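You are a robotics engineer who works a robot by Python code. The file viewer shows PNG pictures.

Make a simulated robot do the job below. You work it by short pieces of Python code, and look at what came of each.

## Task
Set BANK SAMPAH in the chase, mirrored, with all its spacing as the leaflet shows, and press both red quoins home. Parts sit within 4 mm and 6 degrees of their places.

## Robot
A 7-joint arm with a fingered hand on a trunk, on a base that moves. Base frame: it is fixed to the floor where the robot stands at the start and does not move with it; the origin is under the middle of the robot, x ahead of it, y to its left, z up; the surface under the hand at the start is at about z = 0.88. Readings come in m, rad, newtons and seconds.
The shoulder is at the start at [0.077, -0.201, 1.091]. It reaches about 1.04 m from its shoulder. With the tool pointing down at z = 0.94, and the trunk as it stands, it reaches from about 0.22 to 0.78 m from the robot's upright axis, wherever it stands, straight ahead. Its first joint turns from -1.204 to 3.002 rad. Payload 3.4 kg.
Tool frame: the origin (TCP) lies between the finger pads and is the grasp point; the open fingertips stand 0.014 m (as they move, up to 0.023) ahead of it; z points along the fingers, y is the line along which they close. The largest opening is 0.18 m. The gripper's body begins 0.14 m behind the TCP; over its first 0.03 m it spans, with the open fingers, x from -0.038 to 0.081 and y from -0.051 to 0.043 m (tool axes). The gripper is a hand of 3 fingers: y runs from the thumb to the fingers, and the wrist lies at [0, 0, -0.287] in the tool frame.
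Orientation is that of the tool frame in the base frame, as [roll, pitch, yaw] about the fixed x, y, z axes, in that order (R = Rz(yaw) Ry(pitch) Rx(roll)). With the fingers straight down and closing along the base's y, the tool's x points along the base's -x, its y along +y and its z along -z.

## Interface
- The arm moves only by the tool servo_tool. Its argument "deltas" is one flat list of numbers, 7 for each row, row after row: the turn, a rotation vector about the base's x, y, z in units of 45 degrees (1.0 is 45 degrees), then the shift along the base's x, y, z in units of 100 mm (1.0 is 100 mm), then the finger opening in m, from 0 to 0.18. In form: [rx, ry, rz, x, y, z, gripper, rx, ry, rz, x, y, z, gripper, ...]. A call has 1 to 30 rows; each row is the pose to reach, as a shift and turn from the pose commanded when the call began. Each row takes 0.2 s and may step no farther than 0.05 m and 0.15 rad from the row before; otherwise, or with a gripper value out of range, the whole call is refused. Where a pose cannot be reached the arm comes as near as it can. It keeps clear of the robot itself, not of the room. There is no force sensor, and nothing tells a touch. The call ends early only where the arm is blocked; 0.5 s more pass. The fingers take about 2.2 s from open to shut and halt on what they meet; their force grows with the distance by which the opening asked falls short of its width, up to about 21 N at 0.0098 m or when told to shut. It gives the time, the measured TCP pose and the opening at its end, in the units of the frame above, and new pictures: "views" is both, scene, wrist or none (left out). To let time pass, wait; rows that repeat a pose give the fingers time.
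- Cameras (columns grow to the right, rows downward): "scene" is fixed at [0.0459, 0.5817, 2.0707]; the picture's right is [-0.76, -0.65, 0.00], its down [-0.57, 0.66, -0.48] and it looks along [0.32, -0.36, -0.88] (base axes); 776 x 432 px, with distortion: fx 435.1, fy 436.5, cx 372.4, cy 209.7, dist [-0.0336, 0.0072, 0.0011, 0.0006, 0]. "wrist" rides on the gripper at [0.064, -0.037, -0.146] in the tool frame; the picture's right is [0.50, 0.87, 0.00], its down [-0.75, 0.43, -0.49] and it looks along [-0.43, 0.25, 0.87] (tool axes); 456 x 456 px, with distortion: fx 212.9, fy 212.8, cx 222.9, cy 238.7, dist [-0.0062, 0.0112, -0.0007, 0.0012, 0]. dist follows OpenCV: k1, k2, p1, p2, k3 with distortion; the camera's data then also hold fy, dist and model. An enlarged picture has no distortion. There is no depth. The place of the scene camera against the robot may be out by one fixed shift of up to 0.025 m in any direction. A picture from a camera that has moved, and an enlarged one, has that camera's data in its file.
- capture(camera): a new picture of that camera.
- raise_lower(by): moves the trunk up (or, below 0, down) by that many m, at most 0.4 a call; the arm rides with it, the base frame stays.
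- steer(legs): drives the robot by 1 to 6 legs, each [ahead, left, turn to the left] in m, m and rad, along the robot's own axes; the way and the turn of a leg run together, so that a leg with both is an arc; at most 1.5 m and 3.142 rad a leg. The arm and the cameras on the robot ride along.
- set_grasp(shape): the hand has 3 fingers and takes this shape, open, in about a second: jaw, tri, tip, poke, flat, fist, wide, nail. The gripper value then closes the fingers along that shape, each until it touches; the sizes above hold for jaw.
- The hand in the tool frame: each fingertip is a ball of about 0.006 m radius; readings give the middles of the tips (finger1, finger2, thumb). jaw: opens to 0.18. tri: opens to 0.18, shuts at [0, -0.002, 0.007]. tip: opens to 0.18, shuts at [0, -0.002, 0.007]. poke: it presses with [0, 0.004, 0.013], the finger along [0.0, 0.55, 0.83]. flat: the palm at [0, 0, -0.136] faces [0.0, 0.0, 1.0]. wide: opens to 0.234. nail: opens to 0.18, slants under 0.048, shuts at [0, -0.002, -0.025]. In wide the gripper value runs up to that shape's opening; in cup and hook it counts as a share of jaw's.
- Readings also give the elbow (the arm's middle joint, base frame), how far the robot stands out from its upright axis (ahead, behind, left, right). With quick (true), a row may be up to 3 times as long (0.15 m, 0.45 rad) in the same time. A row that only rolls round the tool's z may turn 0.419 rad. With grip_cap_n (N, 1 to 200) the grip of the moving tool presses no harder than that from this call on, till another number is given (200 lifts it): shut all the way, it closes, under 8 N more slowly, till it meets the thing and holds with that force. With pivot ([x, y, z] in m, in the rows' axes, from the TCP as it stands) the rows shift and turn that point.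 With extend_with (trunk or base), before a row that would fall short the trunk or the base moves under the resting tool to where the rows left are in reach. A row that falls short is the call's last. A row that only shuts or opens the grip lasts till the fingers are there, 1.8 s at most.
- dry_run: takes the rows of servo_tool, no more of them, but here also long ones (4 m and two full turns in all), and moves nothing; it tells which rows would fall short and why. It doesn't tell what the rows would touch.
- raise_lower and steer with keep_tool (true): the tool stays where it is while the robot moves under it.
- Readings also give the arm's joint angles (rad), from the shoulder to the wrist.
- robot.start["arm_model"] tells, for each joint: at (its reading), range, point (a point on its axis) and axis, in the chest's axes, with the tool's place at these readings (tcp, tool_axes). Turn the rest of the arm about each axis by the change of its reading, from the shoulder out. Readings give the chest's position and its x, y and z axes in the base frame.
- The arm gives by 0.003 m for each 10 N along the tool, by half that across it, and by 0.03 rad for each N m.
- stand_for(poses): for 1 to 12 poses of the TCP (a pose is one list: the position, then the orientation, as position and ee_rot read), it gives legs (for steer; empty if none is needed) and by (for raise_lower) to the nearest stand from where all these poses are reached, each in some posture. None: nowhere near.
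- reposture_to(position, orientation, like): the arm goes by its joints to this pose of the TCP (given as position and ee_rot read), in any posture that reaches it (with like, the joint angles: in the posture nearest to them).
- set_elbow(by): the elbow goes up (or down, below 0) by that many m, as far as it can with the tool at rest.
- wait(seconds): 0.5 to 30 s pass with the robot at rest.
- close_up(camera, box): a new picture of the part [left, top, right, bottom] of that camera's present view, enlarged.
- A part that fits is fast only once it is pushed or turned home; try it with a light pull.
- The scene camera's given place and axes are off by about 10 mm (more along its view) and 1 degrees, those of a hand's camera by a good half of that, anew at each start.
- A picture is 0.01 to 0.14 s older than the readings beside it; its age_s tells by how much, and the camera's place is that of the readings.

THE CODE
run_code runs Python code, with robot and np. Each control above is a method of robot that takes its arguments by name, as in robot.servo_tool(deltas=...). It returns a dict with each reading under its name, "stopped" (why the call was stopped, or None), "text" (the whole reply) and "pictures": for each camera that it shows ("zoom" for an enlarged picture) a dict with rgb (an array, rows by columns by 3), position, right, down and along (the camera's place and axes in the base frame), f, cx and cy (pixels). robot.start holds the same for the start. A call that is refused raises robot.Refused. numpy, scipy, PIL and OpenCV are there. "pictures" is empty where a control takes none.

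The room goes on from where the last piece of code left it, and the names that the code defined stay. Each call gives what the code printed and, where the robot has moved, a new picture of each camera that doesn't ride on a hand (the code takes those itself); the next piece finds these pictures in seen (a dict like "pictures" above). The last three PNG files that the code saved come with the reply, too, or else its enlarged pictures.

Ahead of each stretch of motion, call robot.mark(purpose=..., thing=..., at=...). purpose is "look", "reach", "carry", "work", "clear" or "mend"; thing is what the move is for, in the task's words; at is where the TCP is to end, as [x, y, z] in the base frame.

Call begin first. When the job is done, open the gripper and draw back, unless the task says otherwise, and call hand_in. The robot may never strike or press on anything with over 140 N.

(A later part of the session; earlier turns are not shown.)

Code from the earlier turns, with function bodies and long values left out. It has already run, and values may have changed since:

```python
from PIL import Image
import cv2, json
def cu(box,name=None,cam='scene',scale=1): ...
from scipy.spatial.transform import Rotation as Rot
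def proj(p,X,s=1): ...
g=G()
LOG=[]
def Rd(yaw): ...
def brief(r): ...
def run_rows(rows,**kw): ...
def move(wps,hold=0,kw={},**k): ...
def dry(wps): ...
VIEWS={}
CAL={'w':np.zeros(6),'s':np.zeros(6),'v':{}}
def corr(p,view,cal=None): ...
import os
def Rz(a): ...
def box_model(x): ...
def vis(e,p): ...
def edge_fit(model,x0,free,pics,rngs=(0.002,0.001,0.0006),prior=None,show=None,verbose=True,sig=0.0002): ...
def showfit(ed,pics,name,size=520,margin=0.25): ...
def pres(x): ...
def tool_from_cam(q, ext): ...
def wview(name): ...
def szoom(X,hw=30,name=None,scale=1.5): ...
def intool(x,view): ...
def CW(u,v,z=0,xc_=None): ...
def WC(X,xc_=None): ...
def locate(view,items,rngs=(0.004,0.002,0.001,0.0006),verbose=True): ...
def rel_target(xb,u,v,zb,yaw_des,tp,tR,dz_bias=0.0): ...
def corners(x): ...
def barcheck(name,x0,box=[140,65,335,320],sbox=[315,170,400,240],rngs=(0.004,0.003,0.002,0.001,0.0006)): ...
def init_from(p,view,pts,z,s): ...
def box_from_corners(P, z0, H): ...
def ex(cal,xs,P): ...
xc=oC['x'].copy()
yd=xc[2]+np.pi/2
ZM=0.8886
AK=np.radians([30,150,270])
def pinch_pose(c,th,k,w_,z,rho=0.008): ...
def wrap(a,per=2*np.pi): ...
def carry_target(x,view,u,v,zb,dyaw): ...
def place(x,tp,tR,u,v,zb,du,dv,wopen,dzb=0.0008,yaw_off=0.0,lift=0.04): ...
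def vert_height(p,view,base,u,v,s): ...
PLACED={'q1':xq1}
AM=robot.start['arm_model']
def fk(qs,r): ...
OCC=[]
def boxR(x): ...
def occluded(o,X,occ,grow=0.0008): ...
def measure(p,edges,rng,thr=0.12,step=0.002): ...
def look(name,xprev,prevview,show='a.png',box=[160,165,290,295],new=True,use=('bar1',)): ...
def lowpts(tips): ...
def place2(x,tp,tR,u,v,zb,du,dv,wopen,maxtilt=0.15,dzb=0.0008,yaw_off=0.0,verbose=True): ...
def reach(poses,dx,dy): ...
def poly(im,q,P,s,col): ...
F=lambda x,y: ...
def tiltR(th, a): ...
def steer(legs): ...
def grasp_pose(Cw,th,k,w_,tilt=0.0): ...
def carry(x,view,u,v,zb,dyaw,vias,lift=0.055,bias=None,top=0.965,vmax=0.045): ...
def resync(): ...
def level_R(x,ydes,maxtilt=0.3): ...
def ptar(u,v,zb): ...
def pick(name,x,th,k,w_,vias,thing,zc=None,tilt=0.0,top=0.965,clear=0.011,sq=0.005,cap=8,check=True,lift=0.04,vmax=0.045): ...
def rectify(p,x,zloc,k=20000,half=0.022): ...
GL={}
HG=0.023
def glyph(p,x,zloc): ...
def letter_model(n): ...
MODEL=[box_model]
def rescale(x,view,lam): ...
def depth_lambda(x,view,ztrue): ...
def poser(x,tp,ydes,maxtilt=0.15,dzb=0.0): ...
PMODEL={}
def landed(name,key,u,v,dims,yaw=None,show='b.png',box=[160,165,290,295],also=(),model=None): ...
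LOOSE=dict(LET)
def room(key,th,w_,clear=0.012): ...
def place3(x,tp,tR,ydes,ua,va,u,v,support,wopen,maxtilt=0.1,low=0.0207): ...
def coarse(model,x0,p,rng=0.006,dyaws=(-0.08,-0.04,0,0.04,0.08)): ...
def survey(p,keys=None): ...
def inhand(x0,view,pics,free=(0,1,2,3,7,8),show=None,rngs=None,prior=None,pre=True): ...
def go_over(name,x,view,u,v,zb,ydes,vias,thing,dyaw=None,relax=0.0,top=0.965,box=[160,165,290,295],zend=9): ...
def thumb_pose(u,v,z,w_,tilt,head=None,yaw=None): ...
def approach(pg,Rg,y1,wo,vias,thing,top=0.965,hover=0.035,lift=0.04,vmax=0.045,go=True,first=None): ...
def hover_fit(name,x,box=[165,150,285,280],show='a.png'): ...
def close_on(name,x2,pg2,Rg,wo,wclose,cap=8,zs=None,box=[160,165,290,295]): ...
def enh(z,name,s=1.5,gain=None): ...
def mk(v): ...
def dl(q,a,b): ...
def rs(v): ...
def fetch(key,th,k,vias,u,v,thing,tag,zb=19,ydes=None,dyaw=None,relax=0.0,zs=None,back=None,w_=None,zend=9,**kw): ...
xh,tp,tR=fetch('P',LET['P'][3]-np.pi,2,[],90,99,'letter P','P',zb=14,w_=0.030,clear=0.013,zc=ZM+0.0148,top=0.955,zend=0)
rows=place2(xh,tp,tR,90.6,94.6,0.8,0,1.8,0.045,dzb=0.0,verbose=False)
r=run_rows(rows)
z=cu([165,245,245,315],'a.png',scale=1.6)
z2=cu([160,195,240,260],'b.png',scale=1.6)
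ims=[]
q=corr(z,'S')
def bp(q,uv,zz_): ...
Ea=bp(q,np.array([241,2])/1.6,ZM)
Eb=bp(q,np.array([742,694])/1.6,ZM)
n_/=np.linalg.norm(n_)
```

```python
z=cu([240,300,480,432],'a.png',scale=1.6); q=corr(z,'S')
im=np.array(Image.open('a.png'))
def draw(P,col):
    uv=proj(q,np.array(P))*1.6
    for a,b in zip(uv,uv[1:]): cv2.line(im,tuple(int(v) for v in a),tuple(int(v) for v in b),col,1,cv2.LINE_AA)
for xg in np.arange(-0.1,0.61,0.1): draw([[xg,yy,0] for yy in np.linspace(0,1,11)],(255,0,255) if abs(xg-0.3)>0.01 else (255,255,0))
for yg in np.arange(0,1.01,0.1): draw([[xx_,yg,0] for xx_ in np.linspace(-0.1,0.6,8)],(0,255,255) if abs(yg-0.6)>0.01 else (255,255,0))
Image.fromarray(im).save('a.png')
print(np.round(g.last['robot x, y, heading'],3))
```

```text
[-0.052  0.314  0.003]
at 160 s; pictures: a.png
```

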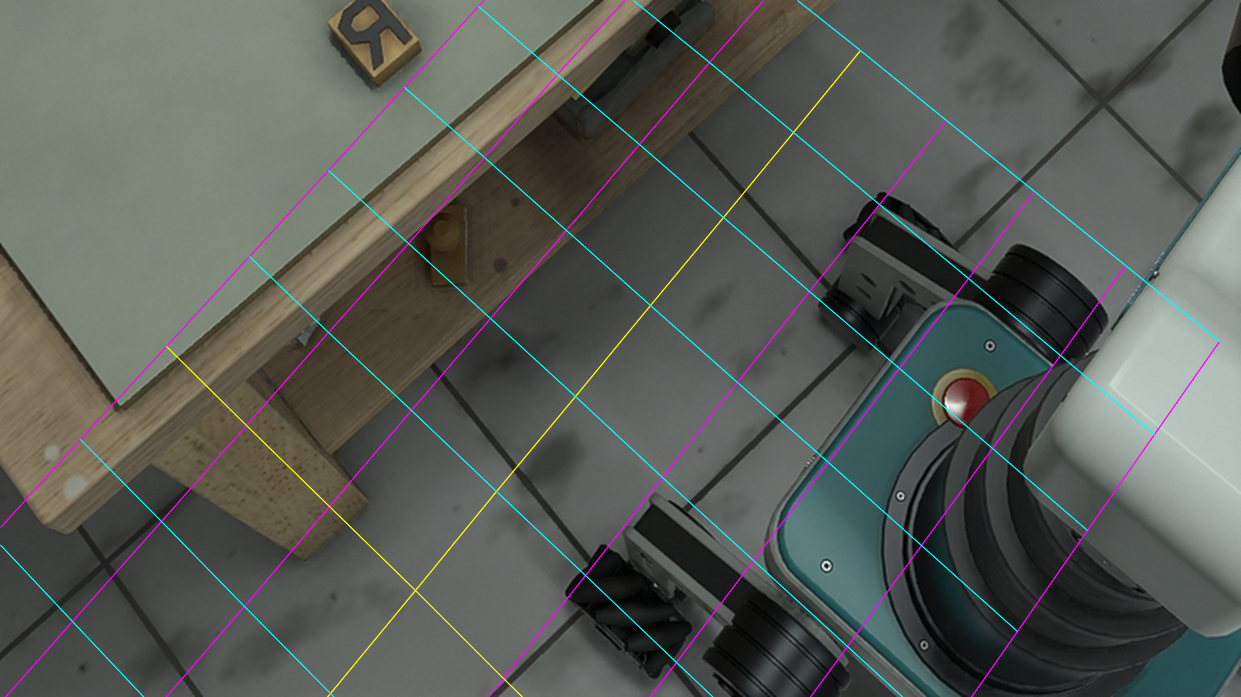

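```python
for j in robot.start['arm_model']['joints'] if 'joints' in robot.start['arm_model'] else robot.start['arm_model']: print(j)
F0=bp(q,np.array([367,502])/1.6,0); F1=bp(q,np.array([302,560])/1.6,0); print(F0,F1)
for zz_ in (0.1,0.15,0.2,0.25,0.3): print(zz_,bp(q,np.array([325,453])/1.6,zz_),bp(q,np.array([828,5])/1.6,zz_))
print('wheel',bp(q,np.array([570,590])/1.6,0.07),bp(q,np.array([600,547])/1.6,0.07),'bracket',bp(q,np.array([655,492])/1.6,0.2),bp(q,np.array([843,232])/1.6,0.07),bp(q,np.array([882,193])/1.6,0.07))
def pose6(p,R): return list(map(float,p))+list(map(float,Rot.from_matrix(R).as_euler('xyz')))
ps=[]
for key,th,k,w_ in [('H',1.115,0,0.03),('A3',3.04,0,0.04),('M',2.29,0,0.04),('A2',1.052,1,0.04),('S',-0.783,1,0.04)]:
    x=LOOSE[key]; pg,Rg,wc=grasp_pose([x[0],x[1],x[2]+x[6]-0.004],th,k,w_); ps.append(pose6(pg,Rg)); print(key,pg,room(key,th,w_))
ps+= [pose6(CW(27.5,105,32),Rd(3.53)),pose6(CW(43,95,40),Rd(1.96))]
print(robot.stand_for(poses=ps)['text'])
```

```text
at
range
point
axis
slides
tcp
tool_axes
[0.3784 0.577  0.    ] [0.3884 0.6443 0.    ]
0.1 [0.4136 0.5725 0.1   ] [0.3352 0.0142 0.1   ]
0.15 [0.404  0.5726 0.15  ] [0.3276 0.0286 0.15  ]
0.2 [0.3943 0.5726 0.2   ] [0.32  0.043 0.2  ]
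0.25 [0.3847 0.5727 0.25  ] [0.3124 0.0574 0.25  ]
0.3 [0.3751 0.5727 0.3   ] [0.3048 0.0718 0.3   ]
wheel [0.1967 0.5182 0.07  ] [0.1993 0.4789 0.07  ] bracket [0.1821 0.4289 0.2   ] [0.204  0.1552 0.07  ] [0.1987 0.107  0.07  ]
H [0.7085 0.5849 0.9154] [(0.094, 'A3'), (0.038, 'A3'), (0.041, 'Q2')]
A3 [0.5902 0.5878 0.9154] [(0.101, 'A2'), (0.024, 'A2'), (0.073, 'H')]
M [0.8216 0.4289 0.9154] [(0.007, 'Q2'), (0.075, 'Q1'), (0.018, 'Q1')]
A2 [0.6606 0.5252 0.9154] [(-0.012, 'H'), (0.028, 'A3'), (0.035, 'Q2')]
S [0.5796 0.4044 0.9154] [(0.116, 'A2'), (0.061, 'A2'), (0.064, 'T')]
legs: [[0.15, 0.225, 0.0]]
by: -0.2
at 160 s; pictures: scene
```

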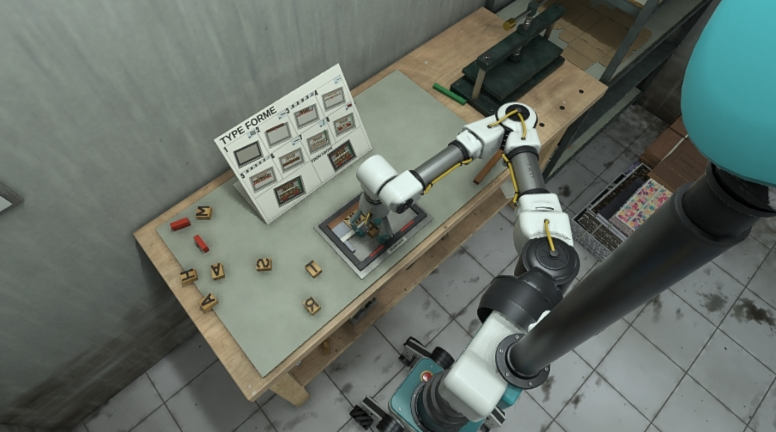

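```python
print(np.array(AM['range'])); print(HG)
q_=np.array(g.last['joint angles'])
for q4 in (AM['range'][3][0],0.1,0.2,0.3,0.4,0.5,0.7,AM['range'][3][1]):
    qq=q_.copy(); qq[3]=q4; P,R_=fk(qq,g.last); wr=P[-1]-R_[:,2]*0.287; print(q4,np.linalg.norm(wr-P[1]),P[1])
b=np.array(g.last['robot x, y, heading'])
def test(bx,by,items):
    for n,(p,R) in items.items():
        t=robot.stand_for(poses=[pose6(p-np.r_[bx-b[0],by-b[1],0],R)])['text'].replace('\n',' '); print(' ',n,t)
items={}
for key,th,k,w_ in [('H',1.115,0,0.03),('A3',3.04,0,0.04),('M',2.29,0,0.04),('A2',1.052,1,0.04),('S',-0.783,1,0.04)]:
    x=LOOSE[key]; pg,Rg,wc=grasp_pose([x[0],x[1],x[2]+x[6]-0.004],th,k,w_); items[key]=(pg,Rg)
items['Hs']=(CW(27.5,105,32),Rd(3.53)); items['As']=(CW(43,95,40),Rd(1.96)); items['Mup']=(items['M'][0]+[0,0,0.05],items['M'][1])
for bx,by in [(0.075,0.63),(0.06,0.62)]: print(bx,by); test(bx,by,items)
```

```text
[[-1.1519  2.9671]
 [-0.4014  2.5656]
 [-2.5656  2.5656]
 [ 0.0349  2.5133]
 [-2.8623  2.8623]
 [-2.0071  2.0071]
 [-3.002   3.002 ]]
0.023
0.03491 0.7450492062517594 [-0.022   0.1069  1.245 ]
0.1 0.7485283541995492 [-0.022   0.1069  1.245 ]
0.2 0.7523291414301337 [-0.022   0.1069  1.245 ]
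0.3 0.754250966665477 [-0.022   0.1069  1.245 ]
0.4 0.7542890178607563 [-0.022   0.1069  1.245 ]
0.5 0.7524431980728743 [-0.022   0.1069  1.245 ]
0.7 0.7431231234876454 [-0.022   0.1069  1.245 ]
2.51327 0.35564678273040207 [-0.022   0.1069  1.245 ]
0.075 0.63
  H legs: [] by: -0.1
  A3 legs: [] by: 0.0
  M legs: [[0.075, 0.0, 0.0]] by: -0.2
  A2 legs: [] by: 0.0
  S legs: [] by: 0.0
  Hs legs: [] by: 0.0
  As legs: [] by: 0.0
  Mup legs: [[0.075, 0.0, 0.0], [0.0, 0.0, 0.262]] by: 0.0
0.06 0.62
  H legs: [[0.075, 0.0, 0.0]] by: 0.0
  A3 legs: [] by: 0.0
  M legs: [[0.075, 0.0, 0.0], [0.0, 0.0, 0.262]] by: 0.0
  A2 legs: [] by: 0.0
  S legs: [] by: 0.0
  Hs legs: [] by: 0.0
  As legs: [] by: 0.0
  Mup legs: [[0.075, 0.0, 0.0], [0.0, 0.0, 0.262]] by: 0.0
at 160 s; pictures: scene
```

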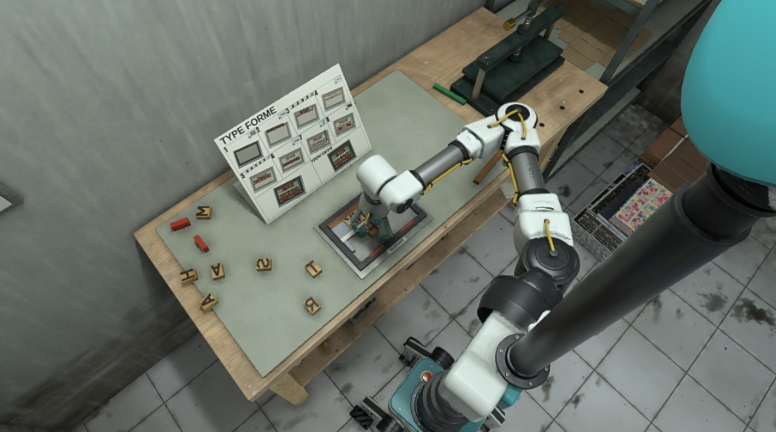

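```python
def test2(bx,by,names):
    sh=np.r_[bx-b[0],by-b[1],0]
    for n in names:
        p,R=items[n]; y1=np.arctan2(R[1,0],R[0,0]); y1={'H':1.639,'A3':3.564,'M':2.81,'A2':3.67,'S':1.835,'Hs':3.53,'As':1.96,'Q1':2.0,'Q2':2.0}[n]
        wps=[(g.p+[0,0,0.04],None,None)]+[((g.p+[0,0,0.04])*(1-s)+s*np.r_[(p-sh)[:2],0.965],Rd(g.yaw+(y1-g.yaw)*s),None) for s in (0.33,0.66,1)]+[(p-sh,R,None)]
        print(' ',n,dry(wps).split('\n')[0][:260])
items['Q1']=(np.array([0.853,0.489,0.918]),Rd(2.0)); items['Q2']=(np.array([0.7556,0.488,0.918]),Rd(2.0))
for bx,by in [(0.075,0.63),(0.06,0.62)]: print(bx,by); test2(bx,by,['H','A3','M','A2','S','Hs','As','Q1'])
```

```text
0.075 0.63
  H every row is in reach
  A3 every row is in reach
  M every row is in reach
  A2 every row is in reach
  S every row is in reach
  Hs every row is in reach
  As every row is in reach
  Q1 every row is in reach
0.06 0.62
  H every row is in reach
  A3 every row is in reach
  M every row is in reach
  A2 every row is in reach
  S every row is in reach
  Hs every row is in reach
  As every row is in reach
  Q1 would fall short: row 4, 5 (row 4: the arm is stretched; short by 0.008 m and 0.017 rad; the last pose is in reach with the trunk moved by -0.05 m; with extend_with the robot looks for a place from which the rows are in reach)
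at 160 s; pictures: scene
```

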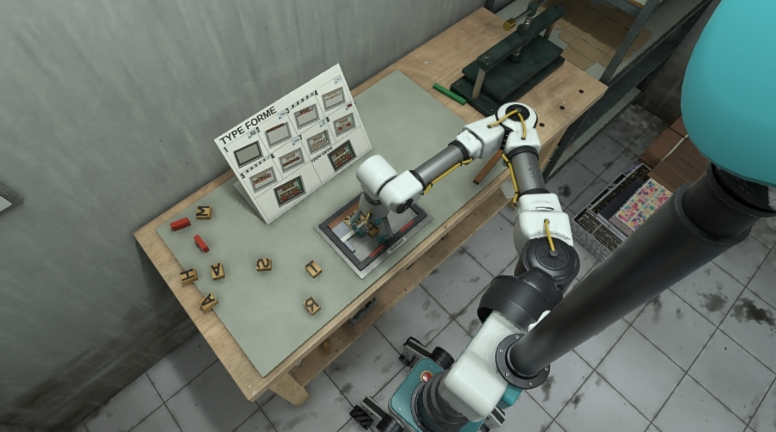

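```python
pu=g.p+[0,0,0.046]
robot.mark(purpose='clear',thing='letter P',at=list(map(float,pu)))
r=move([(g.p+[0,0,0.022],None,None,0.02),(pu,Rd(1.5),0.05)]); g.yaw=1.5; brief(r)
x=LOOSE['H']; pg,Rg,wc=grasp_pose([x[0],x[1],x[2]+x[6]-0.004],1.115,0,0.03)
robot.mark(purpose='reach',thing='letter H',at=list(map(float,pg)))
b=np.array(g.last['robot x, y, heading']); d=Rz(-b[2])[:2,:2]@(np.array([0.075,0.63])-b[:2])
r=steer([[float(d[0]),float(d[1]),0.0]]); print(r['stopped'],r['text'][:300])
```

```text
t 160.9 pos [0.3989, 0.1366, 0.9684] rot [3.138, -0.004, 1.498] w 0.0491 stop None
 tips [[0.0273, 0.016, 0.0072], [-0.0271, 0.016, 0.0072], [-0.0003, -0.0311, 0.0077]] q [1.588, 0.963, -1.497, 2.325, 1.593, -1.623, 1.436] base [-0.0516, 0.3143, 0.003] elbow [0.2267, -0.1851, 1.2399]
t 163.7 pos [0.5247, 0.456, 0.969] rot [3.137, 0.001, 1.511] w 0.0495 stop None
 tips [[0.0273, 0.016, 0.0072], [-0.0271, 0.016, 0.0072], [-0.0003, -0.0311, 0.0077]] q [1.588, 0.962, -1.496, 2.325, 1.597, -1.625, 1.429] base [0.0764, 0.6276, 0.009] elbow [0.3524, 0.1363, 1.2401]
cmd [0.5291 0.4536 0.9687]
None time_s: 163.7
position: [0.5247, 0.456, 0.969]
ee_rot: [3.137, 0.001, 1.511]
grip_width: 0.0495
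shape: tip
fingertips: [[0.0273, 0.016, 0.0072], [-0.0271, 0.016, 0.0072], [-0.0003, -0.0311, 0.0077]]
joint angles: [1.588, 0.962, -1.496, 2.325, 1.597, -1.625, 1.429]
elbow: [0.3524, 0.1363, 1.2401]
tru
at 164 s; pictures: scene
```

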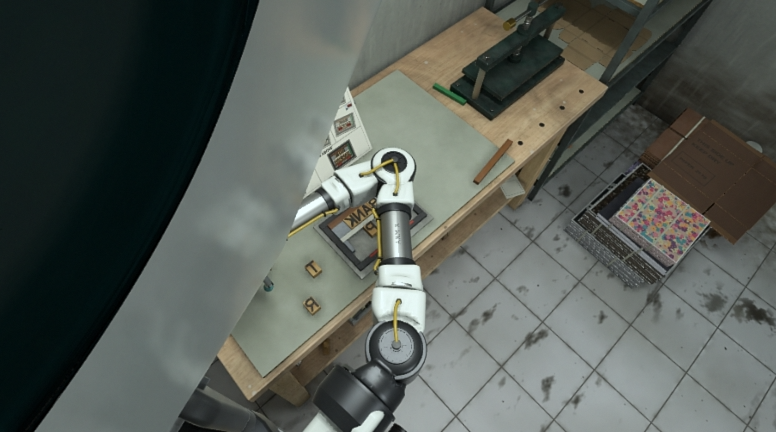

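```python
print(resync())
V=wview('L0'); za=cu([0,0,456,400],cam='wrist'); enh(za,'a.png',1.6)
ed=[]
for k_ in ['S','A2','A3','H','M']: ed+=letter_model(k_)(LOOSE[k_])
for k_ in ['T','R']: ed+=box_model(LOOSE[k_])
OCC[:]=[]
CAL['v']['L0']=np.zeros(6)
tp,tR=locate('L0',[(za,ed)],rngs=(0.006,0.004,0.002,0.001,0.0006))
showfit([e for e in ed if (e[0]-corr(za,'L0')['position'])@corr(za,'L0')['along']>0.05],[corr(za,'L0')],'b.png',size=900,margin=0.05)
print(tp,np.array(g.last['position']),Rot.from_matrix(tR).as_euler('xyz'))
```

```text
(array([0.5257, 0.4571, 0.969 ]), array([[ 0.0598,  0.9982,  0.0045],
       [ 0.9982, -0.0598, -0.0013],
       [-0.001 ,  0.0046, -1.    ]]))
L0 n 915 med 0.30 [ 0.0013 -0.0003 -0.0008 -0.0011 -0.0013 -0.0014] tcp [0.526  0.4569 0.9696] -cmd [-0.0031  0.0033  0.0008] [-0.0032 -0.0018  0.0033]
[0.526  0.4569 0.9696] [0.5247 0.456  0.969 ] [3.1396 0.0031 1.5093]
at 164 s; pictures: scene, a.png, b.png
```

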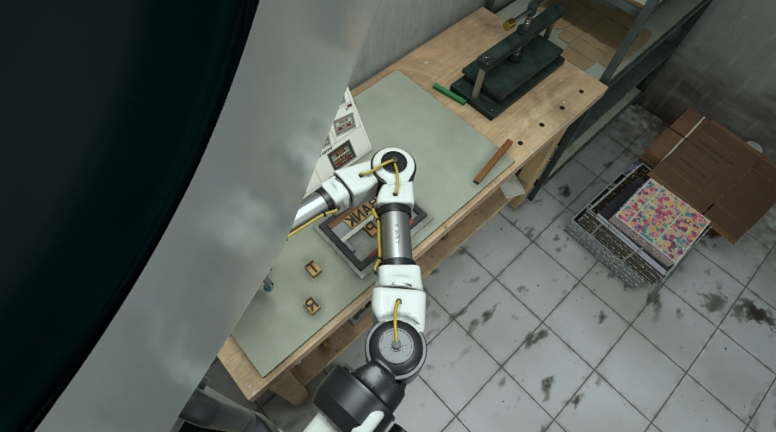

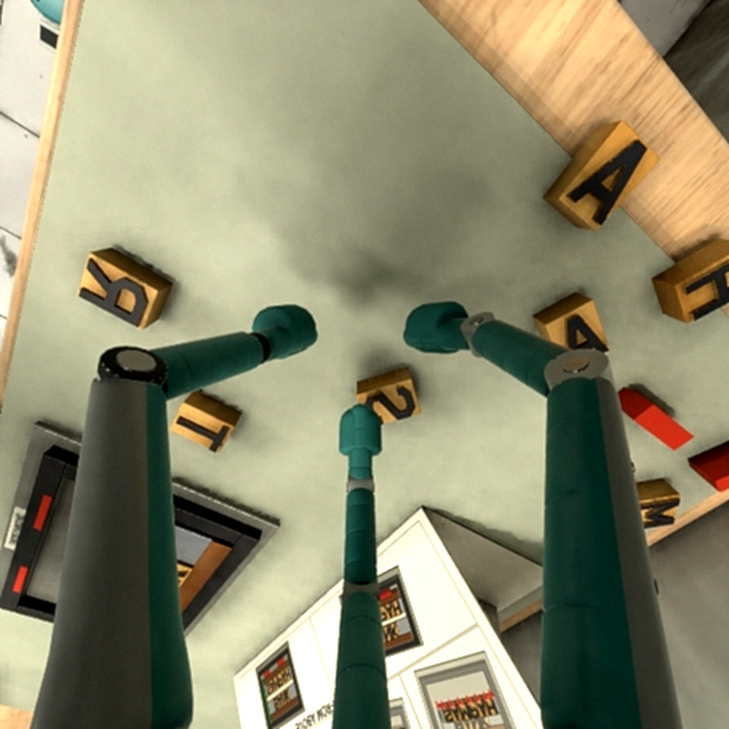

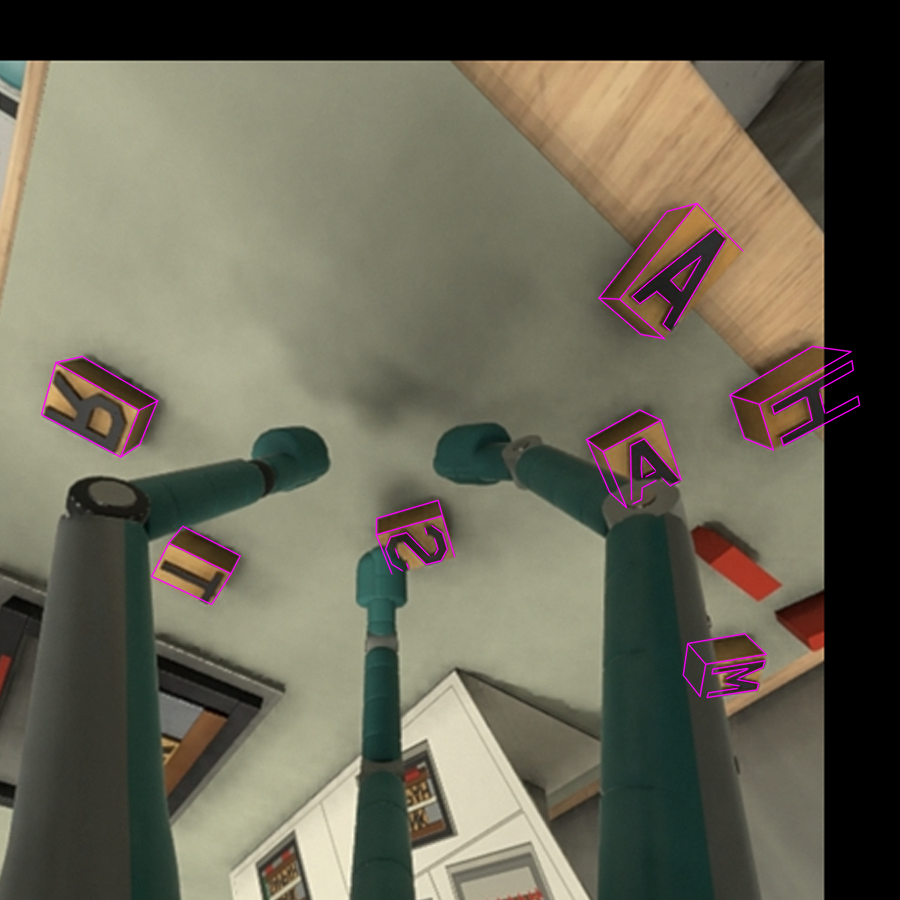

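```python
g.p=np.array([0.5258,0.4570,0.9692]); g.R=Rd(1.509)
x=LOOSE['H']; MODEL[0]=letter_model('H')
pg,Rg,wc=grasp_pose([x[0],x[1],x[2]+x[6]-0.005],1.1155,0,0.03); wo=2*((0.03+2*0.011)/np.sqrt(3)-0.006); print(pg,wc,wo)
ok=approach(pg,Rg,1.1155+AK[0],wo,[],'letter H',top=0.968,hover=0.03,lift=0.0,first=g.p*0.9+np.r_[pg[:2],0.969]*0.1)
if ok:
    x2,tp,tR=hover_fit('Hv',x); print(x2,tp,Rot.from_matrix(tR@Rg.T).as_rotvec())
```

```text
[0.7085 0.5849 0.9144] 0.03245597072760119 0.048044427995721076
t 165.8 pos [0.7082, 0.5858, 0.9437] rot [3.14, -0.004, 1.636] w 0.0474 stop None
 tips [[0.027, 0.0156, 0.0068], [-0.0262, 0.0155, 0.0071], [-0.0003, -0.0311, 0.0077]] q [1.553, 0.424, -1.517, 1.574, 1.515, -1.6, 1.087] base [0.0765, 0.6272, 0.009] elbow [0.4684, 0.3011, 1.2254]
n [189] med|r| mm 0.19 x [0.7031 0.5739 0.8886 1.1174 0.04   0.03   0.0198 0.     0.    ]
fit-known [-0.0005 -0.0011  0.      0.0029] tp-cmd [-0.0001 -0.0013  0.0002]
[0.7031 0.5739 0.8886 1.1174 0.04   0.03   0.0198] [0.7084 0.5837 0.9446] [ 0.0024 -0.0016 -0.0034]
at 166 s; pictures: scene, a.png
```

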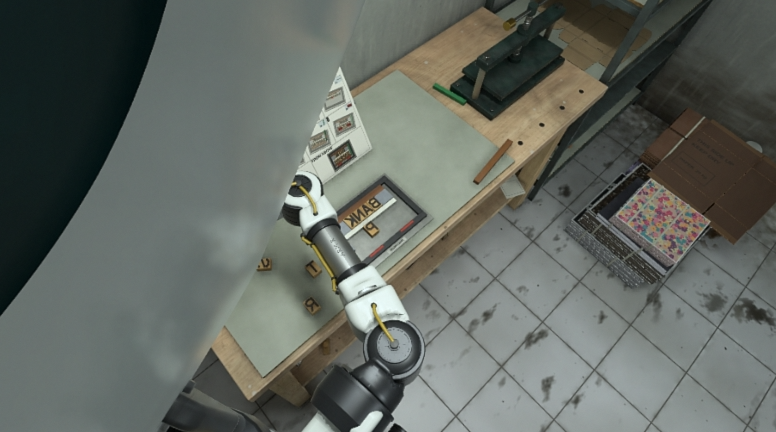

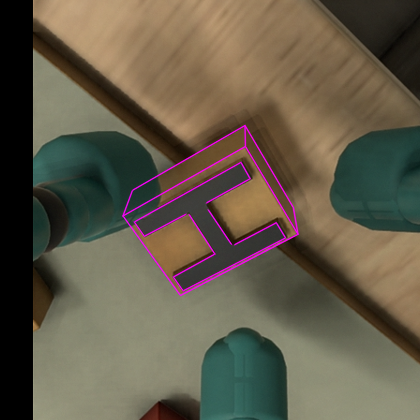

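```python
pg2=pg+np.r_[(x2[:2]-x[:2])-(tp-g.p)[:2],0]; g.wc=wc
xx=close_on('Hg',x2,pg2,Rg,wo,wc-0.005); g.lam=depth_lambda(xx,'Hg',ZM); print('lam',g.lam,xx)
```

```text
t 168.5 pos [0.708, 0.5857, 0.9136] rot [3.139, -0.004, 1.634] w 0.0304 stop None
 tips [[0.011, 0.0073, 0.0045], [-0.0188, 0.0112, 0.0067], [0.0001, -0.0216, 0.0075]] q [1.525, 0.422, -1.553, 1.571, 1.487, -1.552, 1.089] base [0.0764, 0.6273, 0.009] elbow [0.4703, 0.3047, 1.2117]
n [155] med|r| mm 0.09 x [ 0.703   0.5708  0.8873  1.1633  0.04    0.03    0.0198 -0.0055 -0.0416]
seat [-0.0131 -0.0058  0.0151]
lam 0.9986700133090362 [ 0.703   0.5708  0.8873  1.1633  0.04    0.03    0.0198 -0.0055 -0.0416]
at 169 s; pictures: scene, c.png
```

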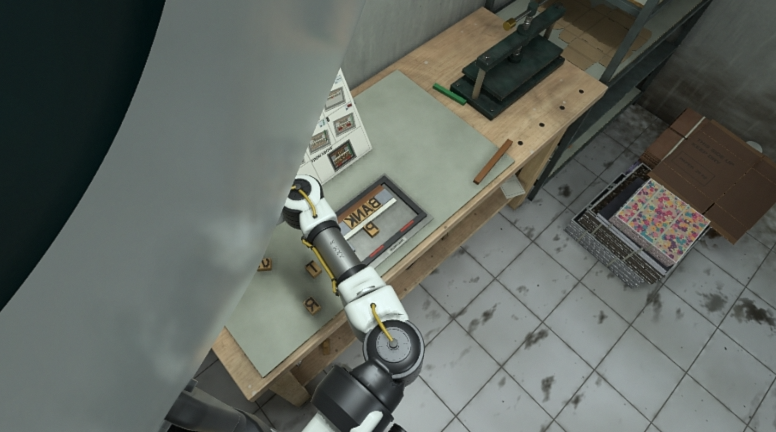

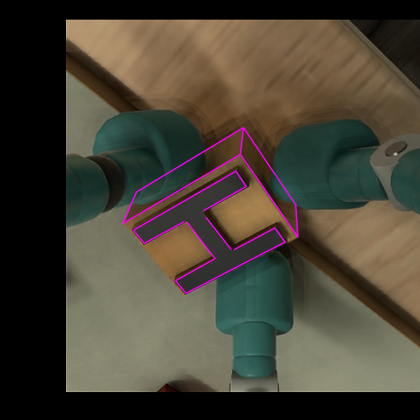

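```python
g.xx=xx; LOOSE.pop('H')
xh,tp,tR=go_over('Hh',xx,'Hg',30.5,97.5,18,xc[2]+np.pi,[(0.56,0.39)],'letter H',dyaw=1.85,relax=0.02)
```

```text
t 173.2 pos [0.4001, 0.1972, 0.9387] rot [3.137, 0.003, -2.784] w 0.0304 stop None
 tips [[0.0099, 0.0055, 0.0035], [-0.0195, 0.0109, 0.0078], [0.0, -0.0217, 0.0075]] q [1.398, 1.773, -1.393, 2.466, 1.571, -1.515, -1.227] base [0.0764, 0.6273, 0.009] elbow [0.0674, 0.0431, 1.2469]
Hh n 148 med 0.15 [ 0.0026 -0.001   0.0005  0.0002 -0.0054 -0.0021] tcp [0.3999 0.1949 0.9374] -cmd [-0.0009 -0.0009 -0.0019] [ 0.0035 -0.0046 -0.005 ]
n [129] med|r| mm 0.14 x [ 0.4149  0.1929  0.9134  2.9767  0.04    0.03    0.0198 -0.0254 -0.05  ]
held at [32.5309 97.2465 17.0397] yaw err -0.030238278460509527 seat [-0.0133 -0.0071  0.0141] was [-0.0131 -0.0058  0.0151]
[[17.9, 77.3, 16.4], [47.9, 78.2, 15.7], [16.7, 117.2, 18.4], [46.6, 118.2, 17.7]]
rescaled [32.6186 97.3196 17.2522]
at 173 s; pictures: scene, a.png
```

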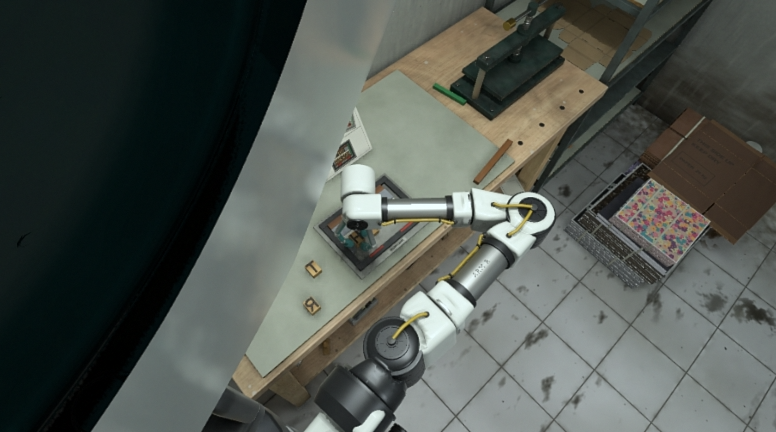

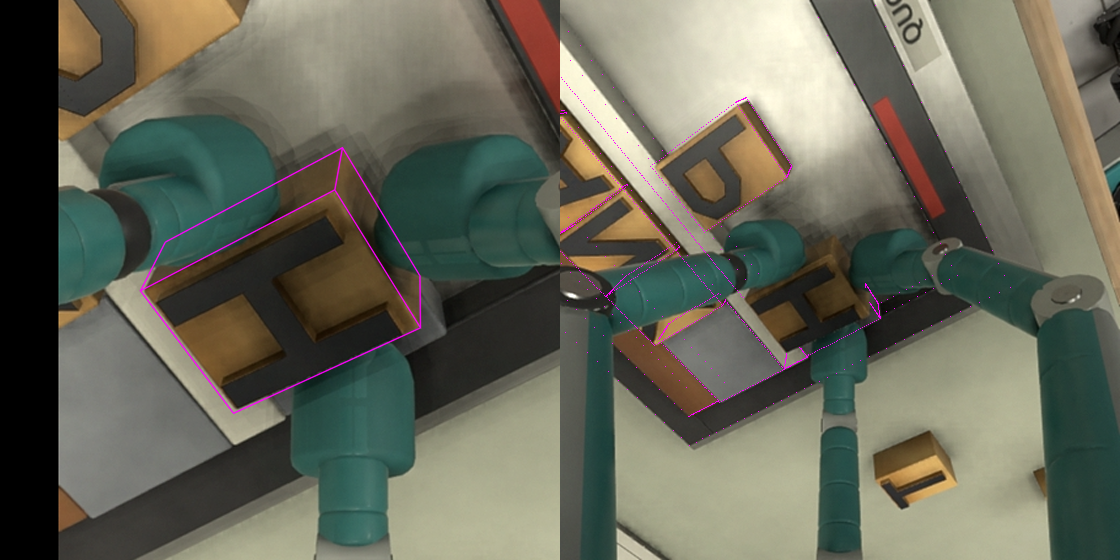

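```python
print(PLACED['t1'])
rows=place3(xh,tp,tR,xc[2]+np.pi,31,96.6,27.1,94.2,15,0.043)
robot.mark(purpose='carry',thing='letter H',at=list(map(float,rows[-1][0])))
r=run_rows(rows); brief(r)
landed('Hp','H',27.6,94.5,[0.04,0.03,0.0198],yaw=xc[2]+np.pi,model=letter_model('H'),also=('P',))
```

```text
[ 0.4216  0.2178  0.8964 -0.1411  0.04    0.012   0.015 ]
release height 11.8
t 175.8 pos [0.4042, 0.1985, 0.9329] rot [-3.104, 0.028, -2.747] w 0.0425 stop None
 tips [[0.0238, 0.0139, 0.007], [-0.024, 0.014, 0.0065], [0.0004, -0.0281, 0.0072]] q [1.375, 1.778, -1.41, 2.512, 1.489, -1.48, -1.215] base [0.0764, 0.6273, 0.009] elbow [0.0622, 0.0477, 1.2485]
H at [27.69 94.98] yaw err 0.015
P at [89.8  95.57] yaw err 0.003
at 176 s; pictures: scene, b.png
```

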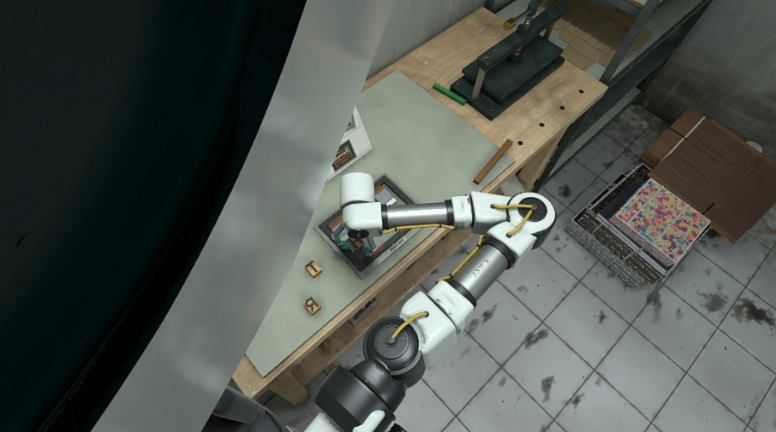

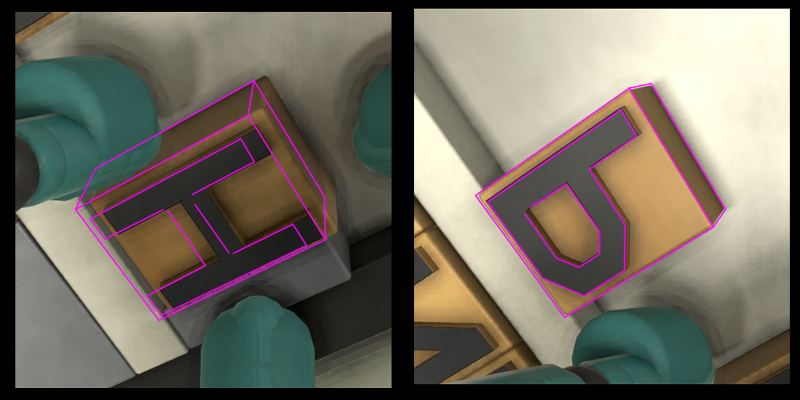

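```python
def refit(name,key,free=(0,1,3),show='b.png',rng=0.007):
    V=VIEWS[name]; x0=PLACED[key]; uv=proj(corr(V,name),corners(x0)); c=uv.mean(0); h=max((uv.max(0)-uv.min(0)).max()*0.85,40)
    zb=cu([int(max(c[0]-h,0)),int(max(c[1]-h,0)),int(min(c[0]+h,456)),int(min(c[1]+h,456))],cam='wrist')
    OCC[:]=[b for kk,b in PLACED.items() if kk!=key]; m=PMODEL.get(key,box_model); q=corr(zb,name)
    x=coarse(m,x0,q,rng=rng,dyaws=np.arange(-0.09,0.091,0.03))
    if len(free)>3: x=np.r_[x,0,0][:9]
    x=edge_fit(m,x,list(free),[q],rngs=(0.0015,0.001,0.0006)); OCC[:]=[]
    showfit(m(x),[q],show,size=600,margin=0.3); print(key,'at',np.round(WC(x[:3]),2),'yaw err %.3f'%wrap(x[3]-yd,np.pi/2),x[7:]); return x
x=refit('Hp','H'); x_=refit('Hp','H',free=(0,1,2,3,7,8),show='c.png')
```

```text
n [196] med|r| mm 0.18 x [0.4148 0.1977 0.8964 3.0248 0.04   0.03   0.0198]
H at [27.77 97.99  0.  ] yaw err 0.018 []
n [185] med|r| mm 0.14 x [ 0.4153  0.1982  0.895   3.0226  0.04    0.03    0.0198 -0.0056  0.0007]
H at [27.26 97.64 -1.39] yaw err 0.016 [-0.0056  0.0007]
at 176 s; pictures: b.png, c.png
```

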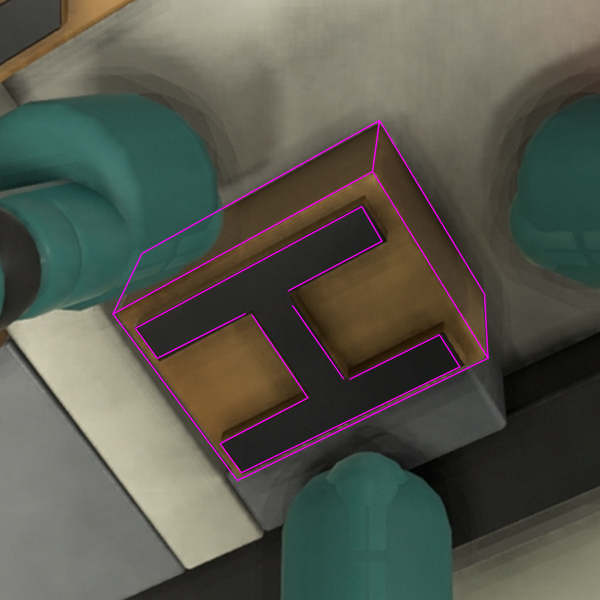

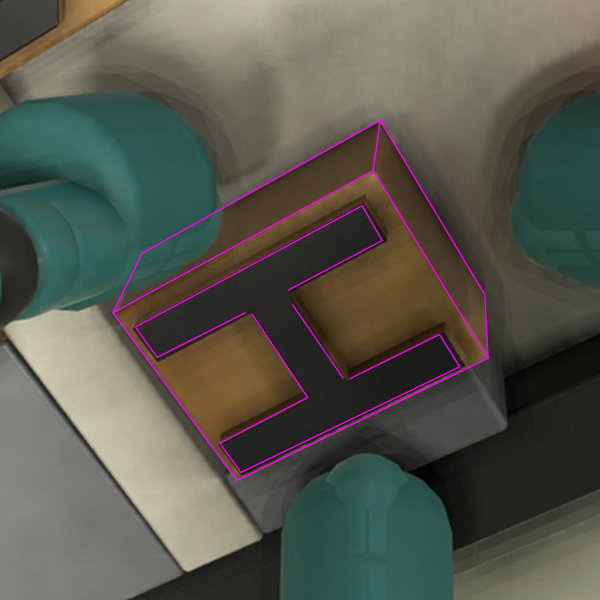

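```python
PLACED['H']=x[:7].copy()
tp,tR=tool_from_cam(corr(VIEWS['Hp'],'Hp'),CAL['w']); print(g.p,tp,resync()[0],Rot.from_matrix(tR@g.R.T).as_rotvec()); print(LOG[-1][:200])
x=LOOSE['A3']; MODEL[0]=letter_model('A3'); th=x[3]-np.pi/2; print(room('A3',th,0.04))
pg,Rg,wc=grasp_pose([x[0],x[1],x[2]+x[6]-0.0045],th,1,0.04); wo=2*((0.04+2*0.011)/np.sqrt(3)-0.006); print(pg,wc,wo)
approach(pg,Rg,th+AK[1],wo,[],'letter A',top=0.968,hover=0.03,go=False)
```

```text
[0.4039 0.2008 0.933 ] [0.4029 0.1991 0.9318] [0.4041 0.2009 0.9326] [ 0.0033  0.0014 -0.0008]
time_s: 175.8
position: [0.4042, 0.1985, 0.9329]
ee_rot: [-3.104, 0.028, -2.747]
grip_width: 0.0425
shape: tip
fingertips: [[0.0238, 0.0139, 0.007], [-0.024, 0.014, 0.0065], [0.0004, -0.0281, 0.0072]]
[(0.036, 'A2'), (0.088, 'A2'), (0.039, 'A2')]
[0.618  0.5849 0.9149] 0.0440029761113937 0.0595914333795136
every row is in reach
fingertips at the last pose, as now bent (base frame): [[0.607, 0.61, 0.908], [0.645, 0.582, 0.908], [0.601, 0.562, 0.907]]
at 176 s; pictures: scene
```

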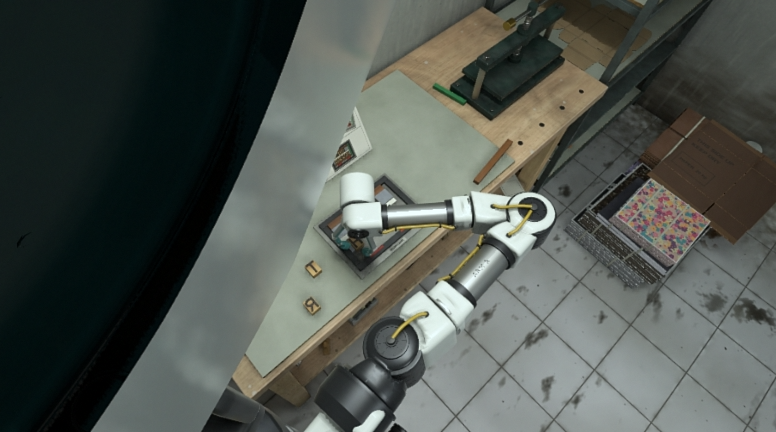

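```python
ok=approach(pg,Rg,th+AK[1],wo,[],'letter A',top=0.968,hover=0.03)
if ok:
    x2,tp,tR=hover_fit('A3v',x); print(x2,tp,Rot.from_matrix(tR@Rg.T).as_rotvec())
    d=(x2[:2]-x[:2])-(tp-g.p)[:2]; print('offset',d)
    if np.linalg.norm(d)<0.004:
        os.replace('a.png','b.png')
        pg2=pg+np.r_[d+0.0008*n_,0]; g.wc=wc
        xx=close_on('A3g',x2,pg2,Rg,wo,wc-0.005); g.lam=depth_lambda(xx,'A3g',ZM); print('lam',g.lam,xx)
```

```text
t 179.0 pos [0.6181, 0.5843, 0.9441] rot [3.139, 0.001, 2.518] w 0.0581 stop None
 tips [[0.0316, 0.0178, 0.0079], [-0.0309, 0.0186, 0.0064], [0.0002, -0.0358, 0.0069]] q [1.454, 0.539, -1.382, 1.934, 1.475, -1.717, 0.433] base [0.0764, 0.6272, 0.009] elbow [0.4507, 0.2601, 1.1852]
n [169] med|r| mm 0.13 x [0.6047 0.5849 0.8886 1.4661 0.04   0.03   0.0198 0.     0.    ]
fit-known [ 0.0007 -0.0015  0.     -0.0031] tp-cmd [ 0.0008 -0.0022  0.0006]
[0.6047 0.5849 0.8886 1.4661 0.04   0.03   0.0198] [0.6188 0.5827 0.9455] [-0.0005 -0.0037 -0.0018]
offset [-0.0001  0.0007]
t 181.8 pos [0.6159, 0.5841, 0.9148] rot [3.137, 0.001, 2.518] w 0.0413 stop None
 tips [[0.0231, 0.0149, 0.0072], [-0.0163, 0.0088, 0.0052], [0.0002, -0.028, 0.0067]] q [1.408, 0.545, -1.41, 1.939, 1.419, -1.682, 0.429] base [0.0764, 0.6273, 0.009] elbow [0.4449, 0.257, 1.167]
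n [141] med|r| mm 0.12 x [ 0.6069  0.5846  0.888   1.4234  0.04    0.03    0.0198  0.0017 -0.0004]
seat [ 0.0077 -0.0049  0.0159]
lam 1.0004057550525796 [ 0.6069  0.5846  0.888   1.4234  0.04    0.03    0.0198  0.0017 -0.0004]
at 182 s; pictures: scene, b.png, c.png
```

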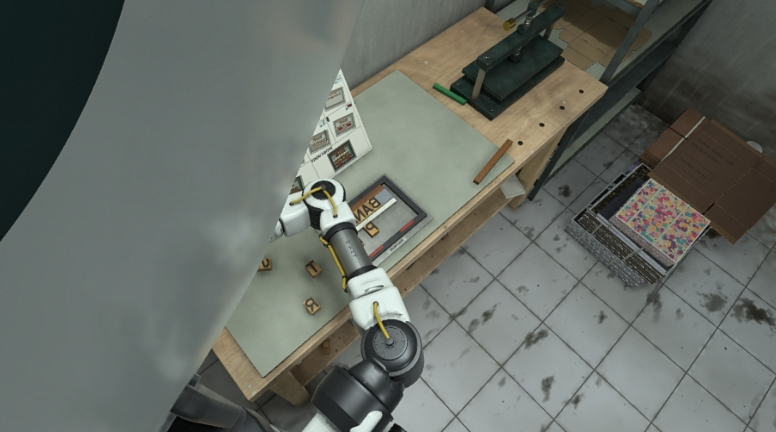

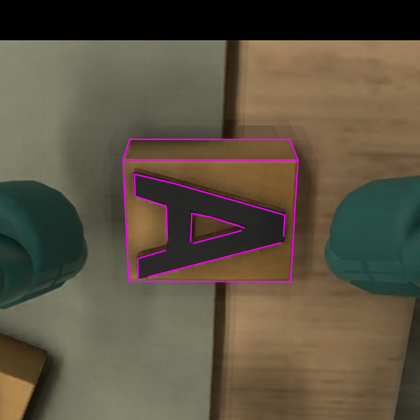

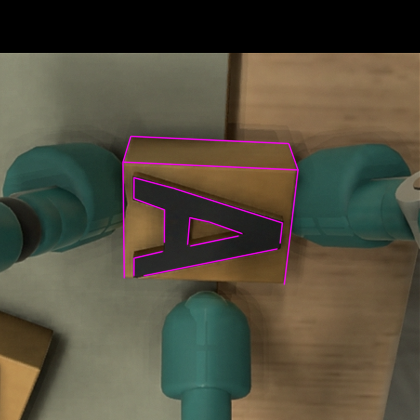

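```python
g.xx=xx; LOOSE.pop('A3')
xh,tp,tR=go_over('A3h',xx,'A3g',58.5,96,29,xc[2],[],'letter A',relax=-0.02,top=0.972,zend=16)
```

```text
t 186.4 pos [0.4123, 0.1574, 0.9509] rot [3.141, 0.004, 0.941] w 0.0412 stop None
 tips [[0.0246, 0.0152, 0.0069], [-0.0171, 0.0095, 0.0061], [0.0002, -0.028, 0.0067]] q [1.318, 1.785, -1.272, 2.37, 1.611, -1.536, 1.229] base [0.0764, 0.6273, 0.009] elbow [0.0629, 0.0481, 1.2567]
A3h n 422 med 0.20 [ 0.0006 -0.0009  0.0005 -0.0008  0.0004 -0.0013] tcp [0.4139 0.1565 0.9496] -cmd [ 0.0019 -0.0015 -0.0017] [-0.003   0.0013  0.0018]
n [137] med|r| mm 0.08 x [ 0.415   0.1663  0.9232 -0.1048  0.04    0.03    0.0198  0.0103 -0.0005]
held at [58.9244 93.6536 26.8751] yaw err 0.029797887314779947 seat [ 0.0085 -0.0049  0.0164] was [ 0.0077 -0.0049  0.0159]
[[74.4, 113.2, 26.7], [44.4, 114.1, 27.0], [73.2, 73.2, 26.7], [43.2, 74.1, 27.0]]
rescaled [58.9515 93.6524 26.8092]
at 186 s; pictures: scene, a.png
```

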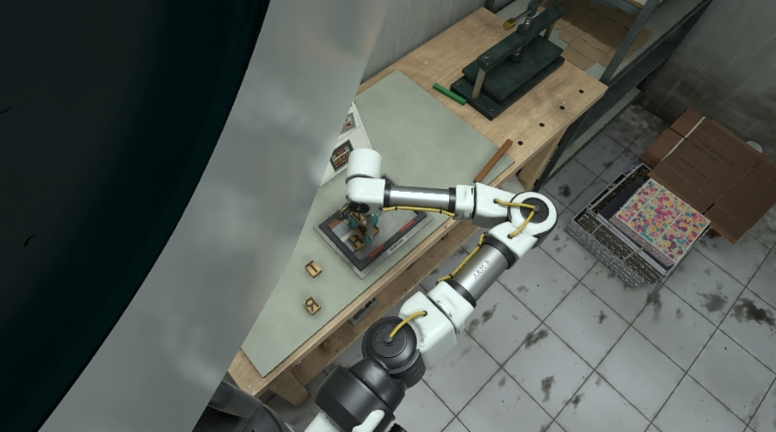

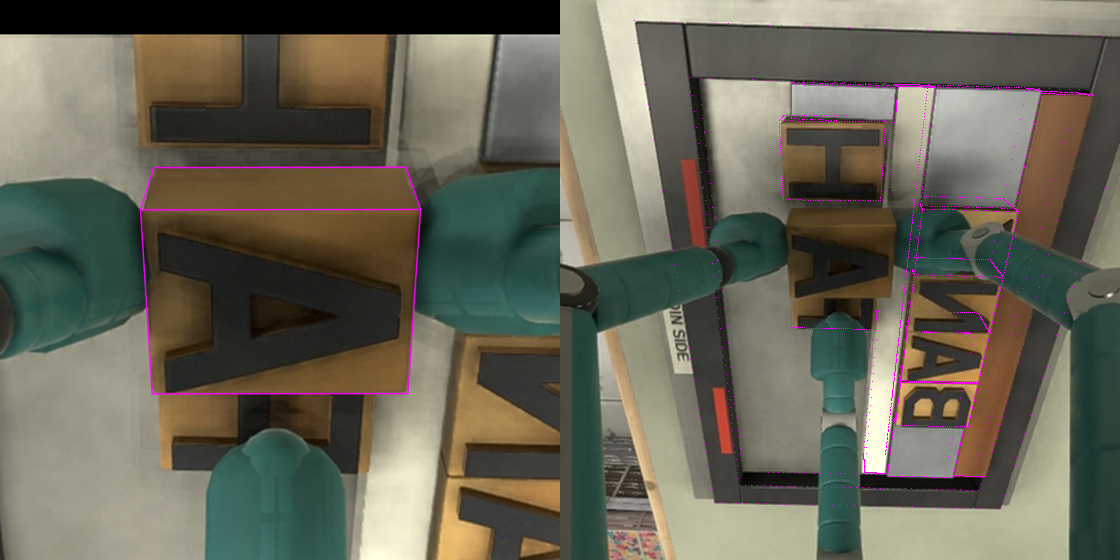

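```python
zb_=cu([150,110,300,310],cam='wrist'); q=corr(zb_,'A3h')
for k_ in ('H','P'):
    OCC[:]=[b for kk,b in PLACED.items() if kk!=k_]+[g.raw]
    x=edge_fit(PMODEL[k_],PLACED[k_],[0,1,3],[q],rngs=(0.0015,0.001,0.0006),verbose=False); print(k_,WC(x[:3]),wrap(x[3]-yd,np.pi/2))
OCC[:]=[]
rows=place3(xh,tp,tR,xc[2],58.8,96.4,58.8,96.4,21.5,0.051)
for r_ in rows: print(np.round(WC(r_[0]),1),r_[2])
```

```text
H [28.331  97.4447  0.    ] 0.02150755409664118
P [88.8302 95.0332  0.    ] -0.0016627595231550885
release height 14.8
[67.2 98.4 52. ] 0.0390029761113937
[67.2 98.4 46.6] 0.0390029761113937
[67.2 98.4 43.5] 0.0390029761113937
[67.2 98.4 43. ] 0.0390029761113937
[67.2 98.4 43. ] 0.0390029761113937
[67.2 98.4 43. ] 0.0390029761113937
[67.2 98.4 43. ] 0.051
[67.2 98.4 43. ] 0.051
at 186 s; pictures: 489_zoom.png
```

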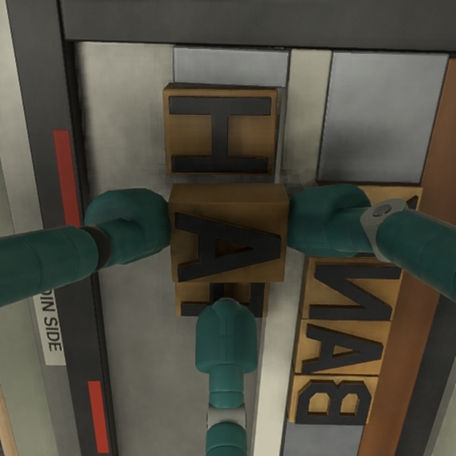

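```python
zb_=cu([180,150,290,290],cam='wrist'); q=corr(zb_,'A3h')
ed=PMODEL['H'](PLACED['H'])+PMODEL['P'](PLACED['P'])+PMODEL['N'](PLACED['N'])
im=cv2.resize(np.clip(zb_['rgb']*1.5,0,255).astype(np.uint8),None,fx=2.2,fy=2.2,interpolation=cv2.INTER_CUBIC)
for e in ed:
    if vis(e,q):
        X=e[0]+np.linspace(0,1,25)[:,None]*(e[1]-e[0]); X=X[~occluded(q['position'],X,[g.raw],grow=-0.0002)]
        if len(X):
            for u,v in proj(q,X,2.2): cv2.circle(im,(int(round(u)),int(round(v))),1,(255,0,255),-1)
Image.fromarray(im).save('a.png'); print(WC(PLACED['P'][:3]),WC(PLACED['H'][:3]),WC(q['position']))
z=cu([335,205,395,250],'b.png',scale=1.3)
```

```text
[89.803  95.5744  0.    ] [27.7691 97.9898  0.    ] [ -7.7946  96.5065 199.1806]
at 186 s; pictures: a.png, b.png
```

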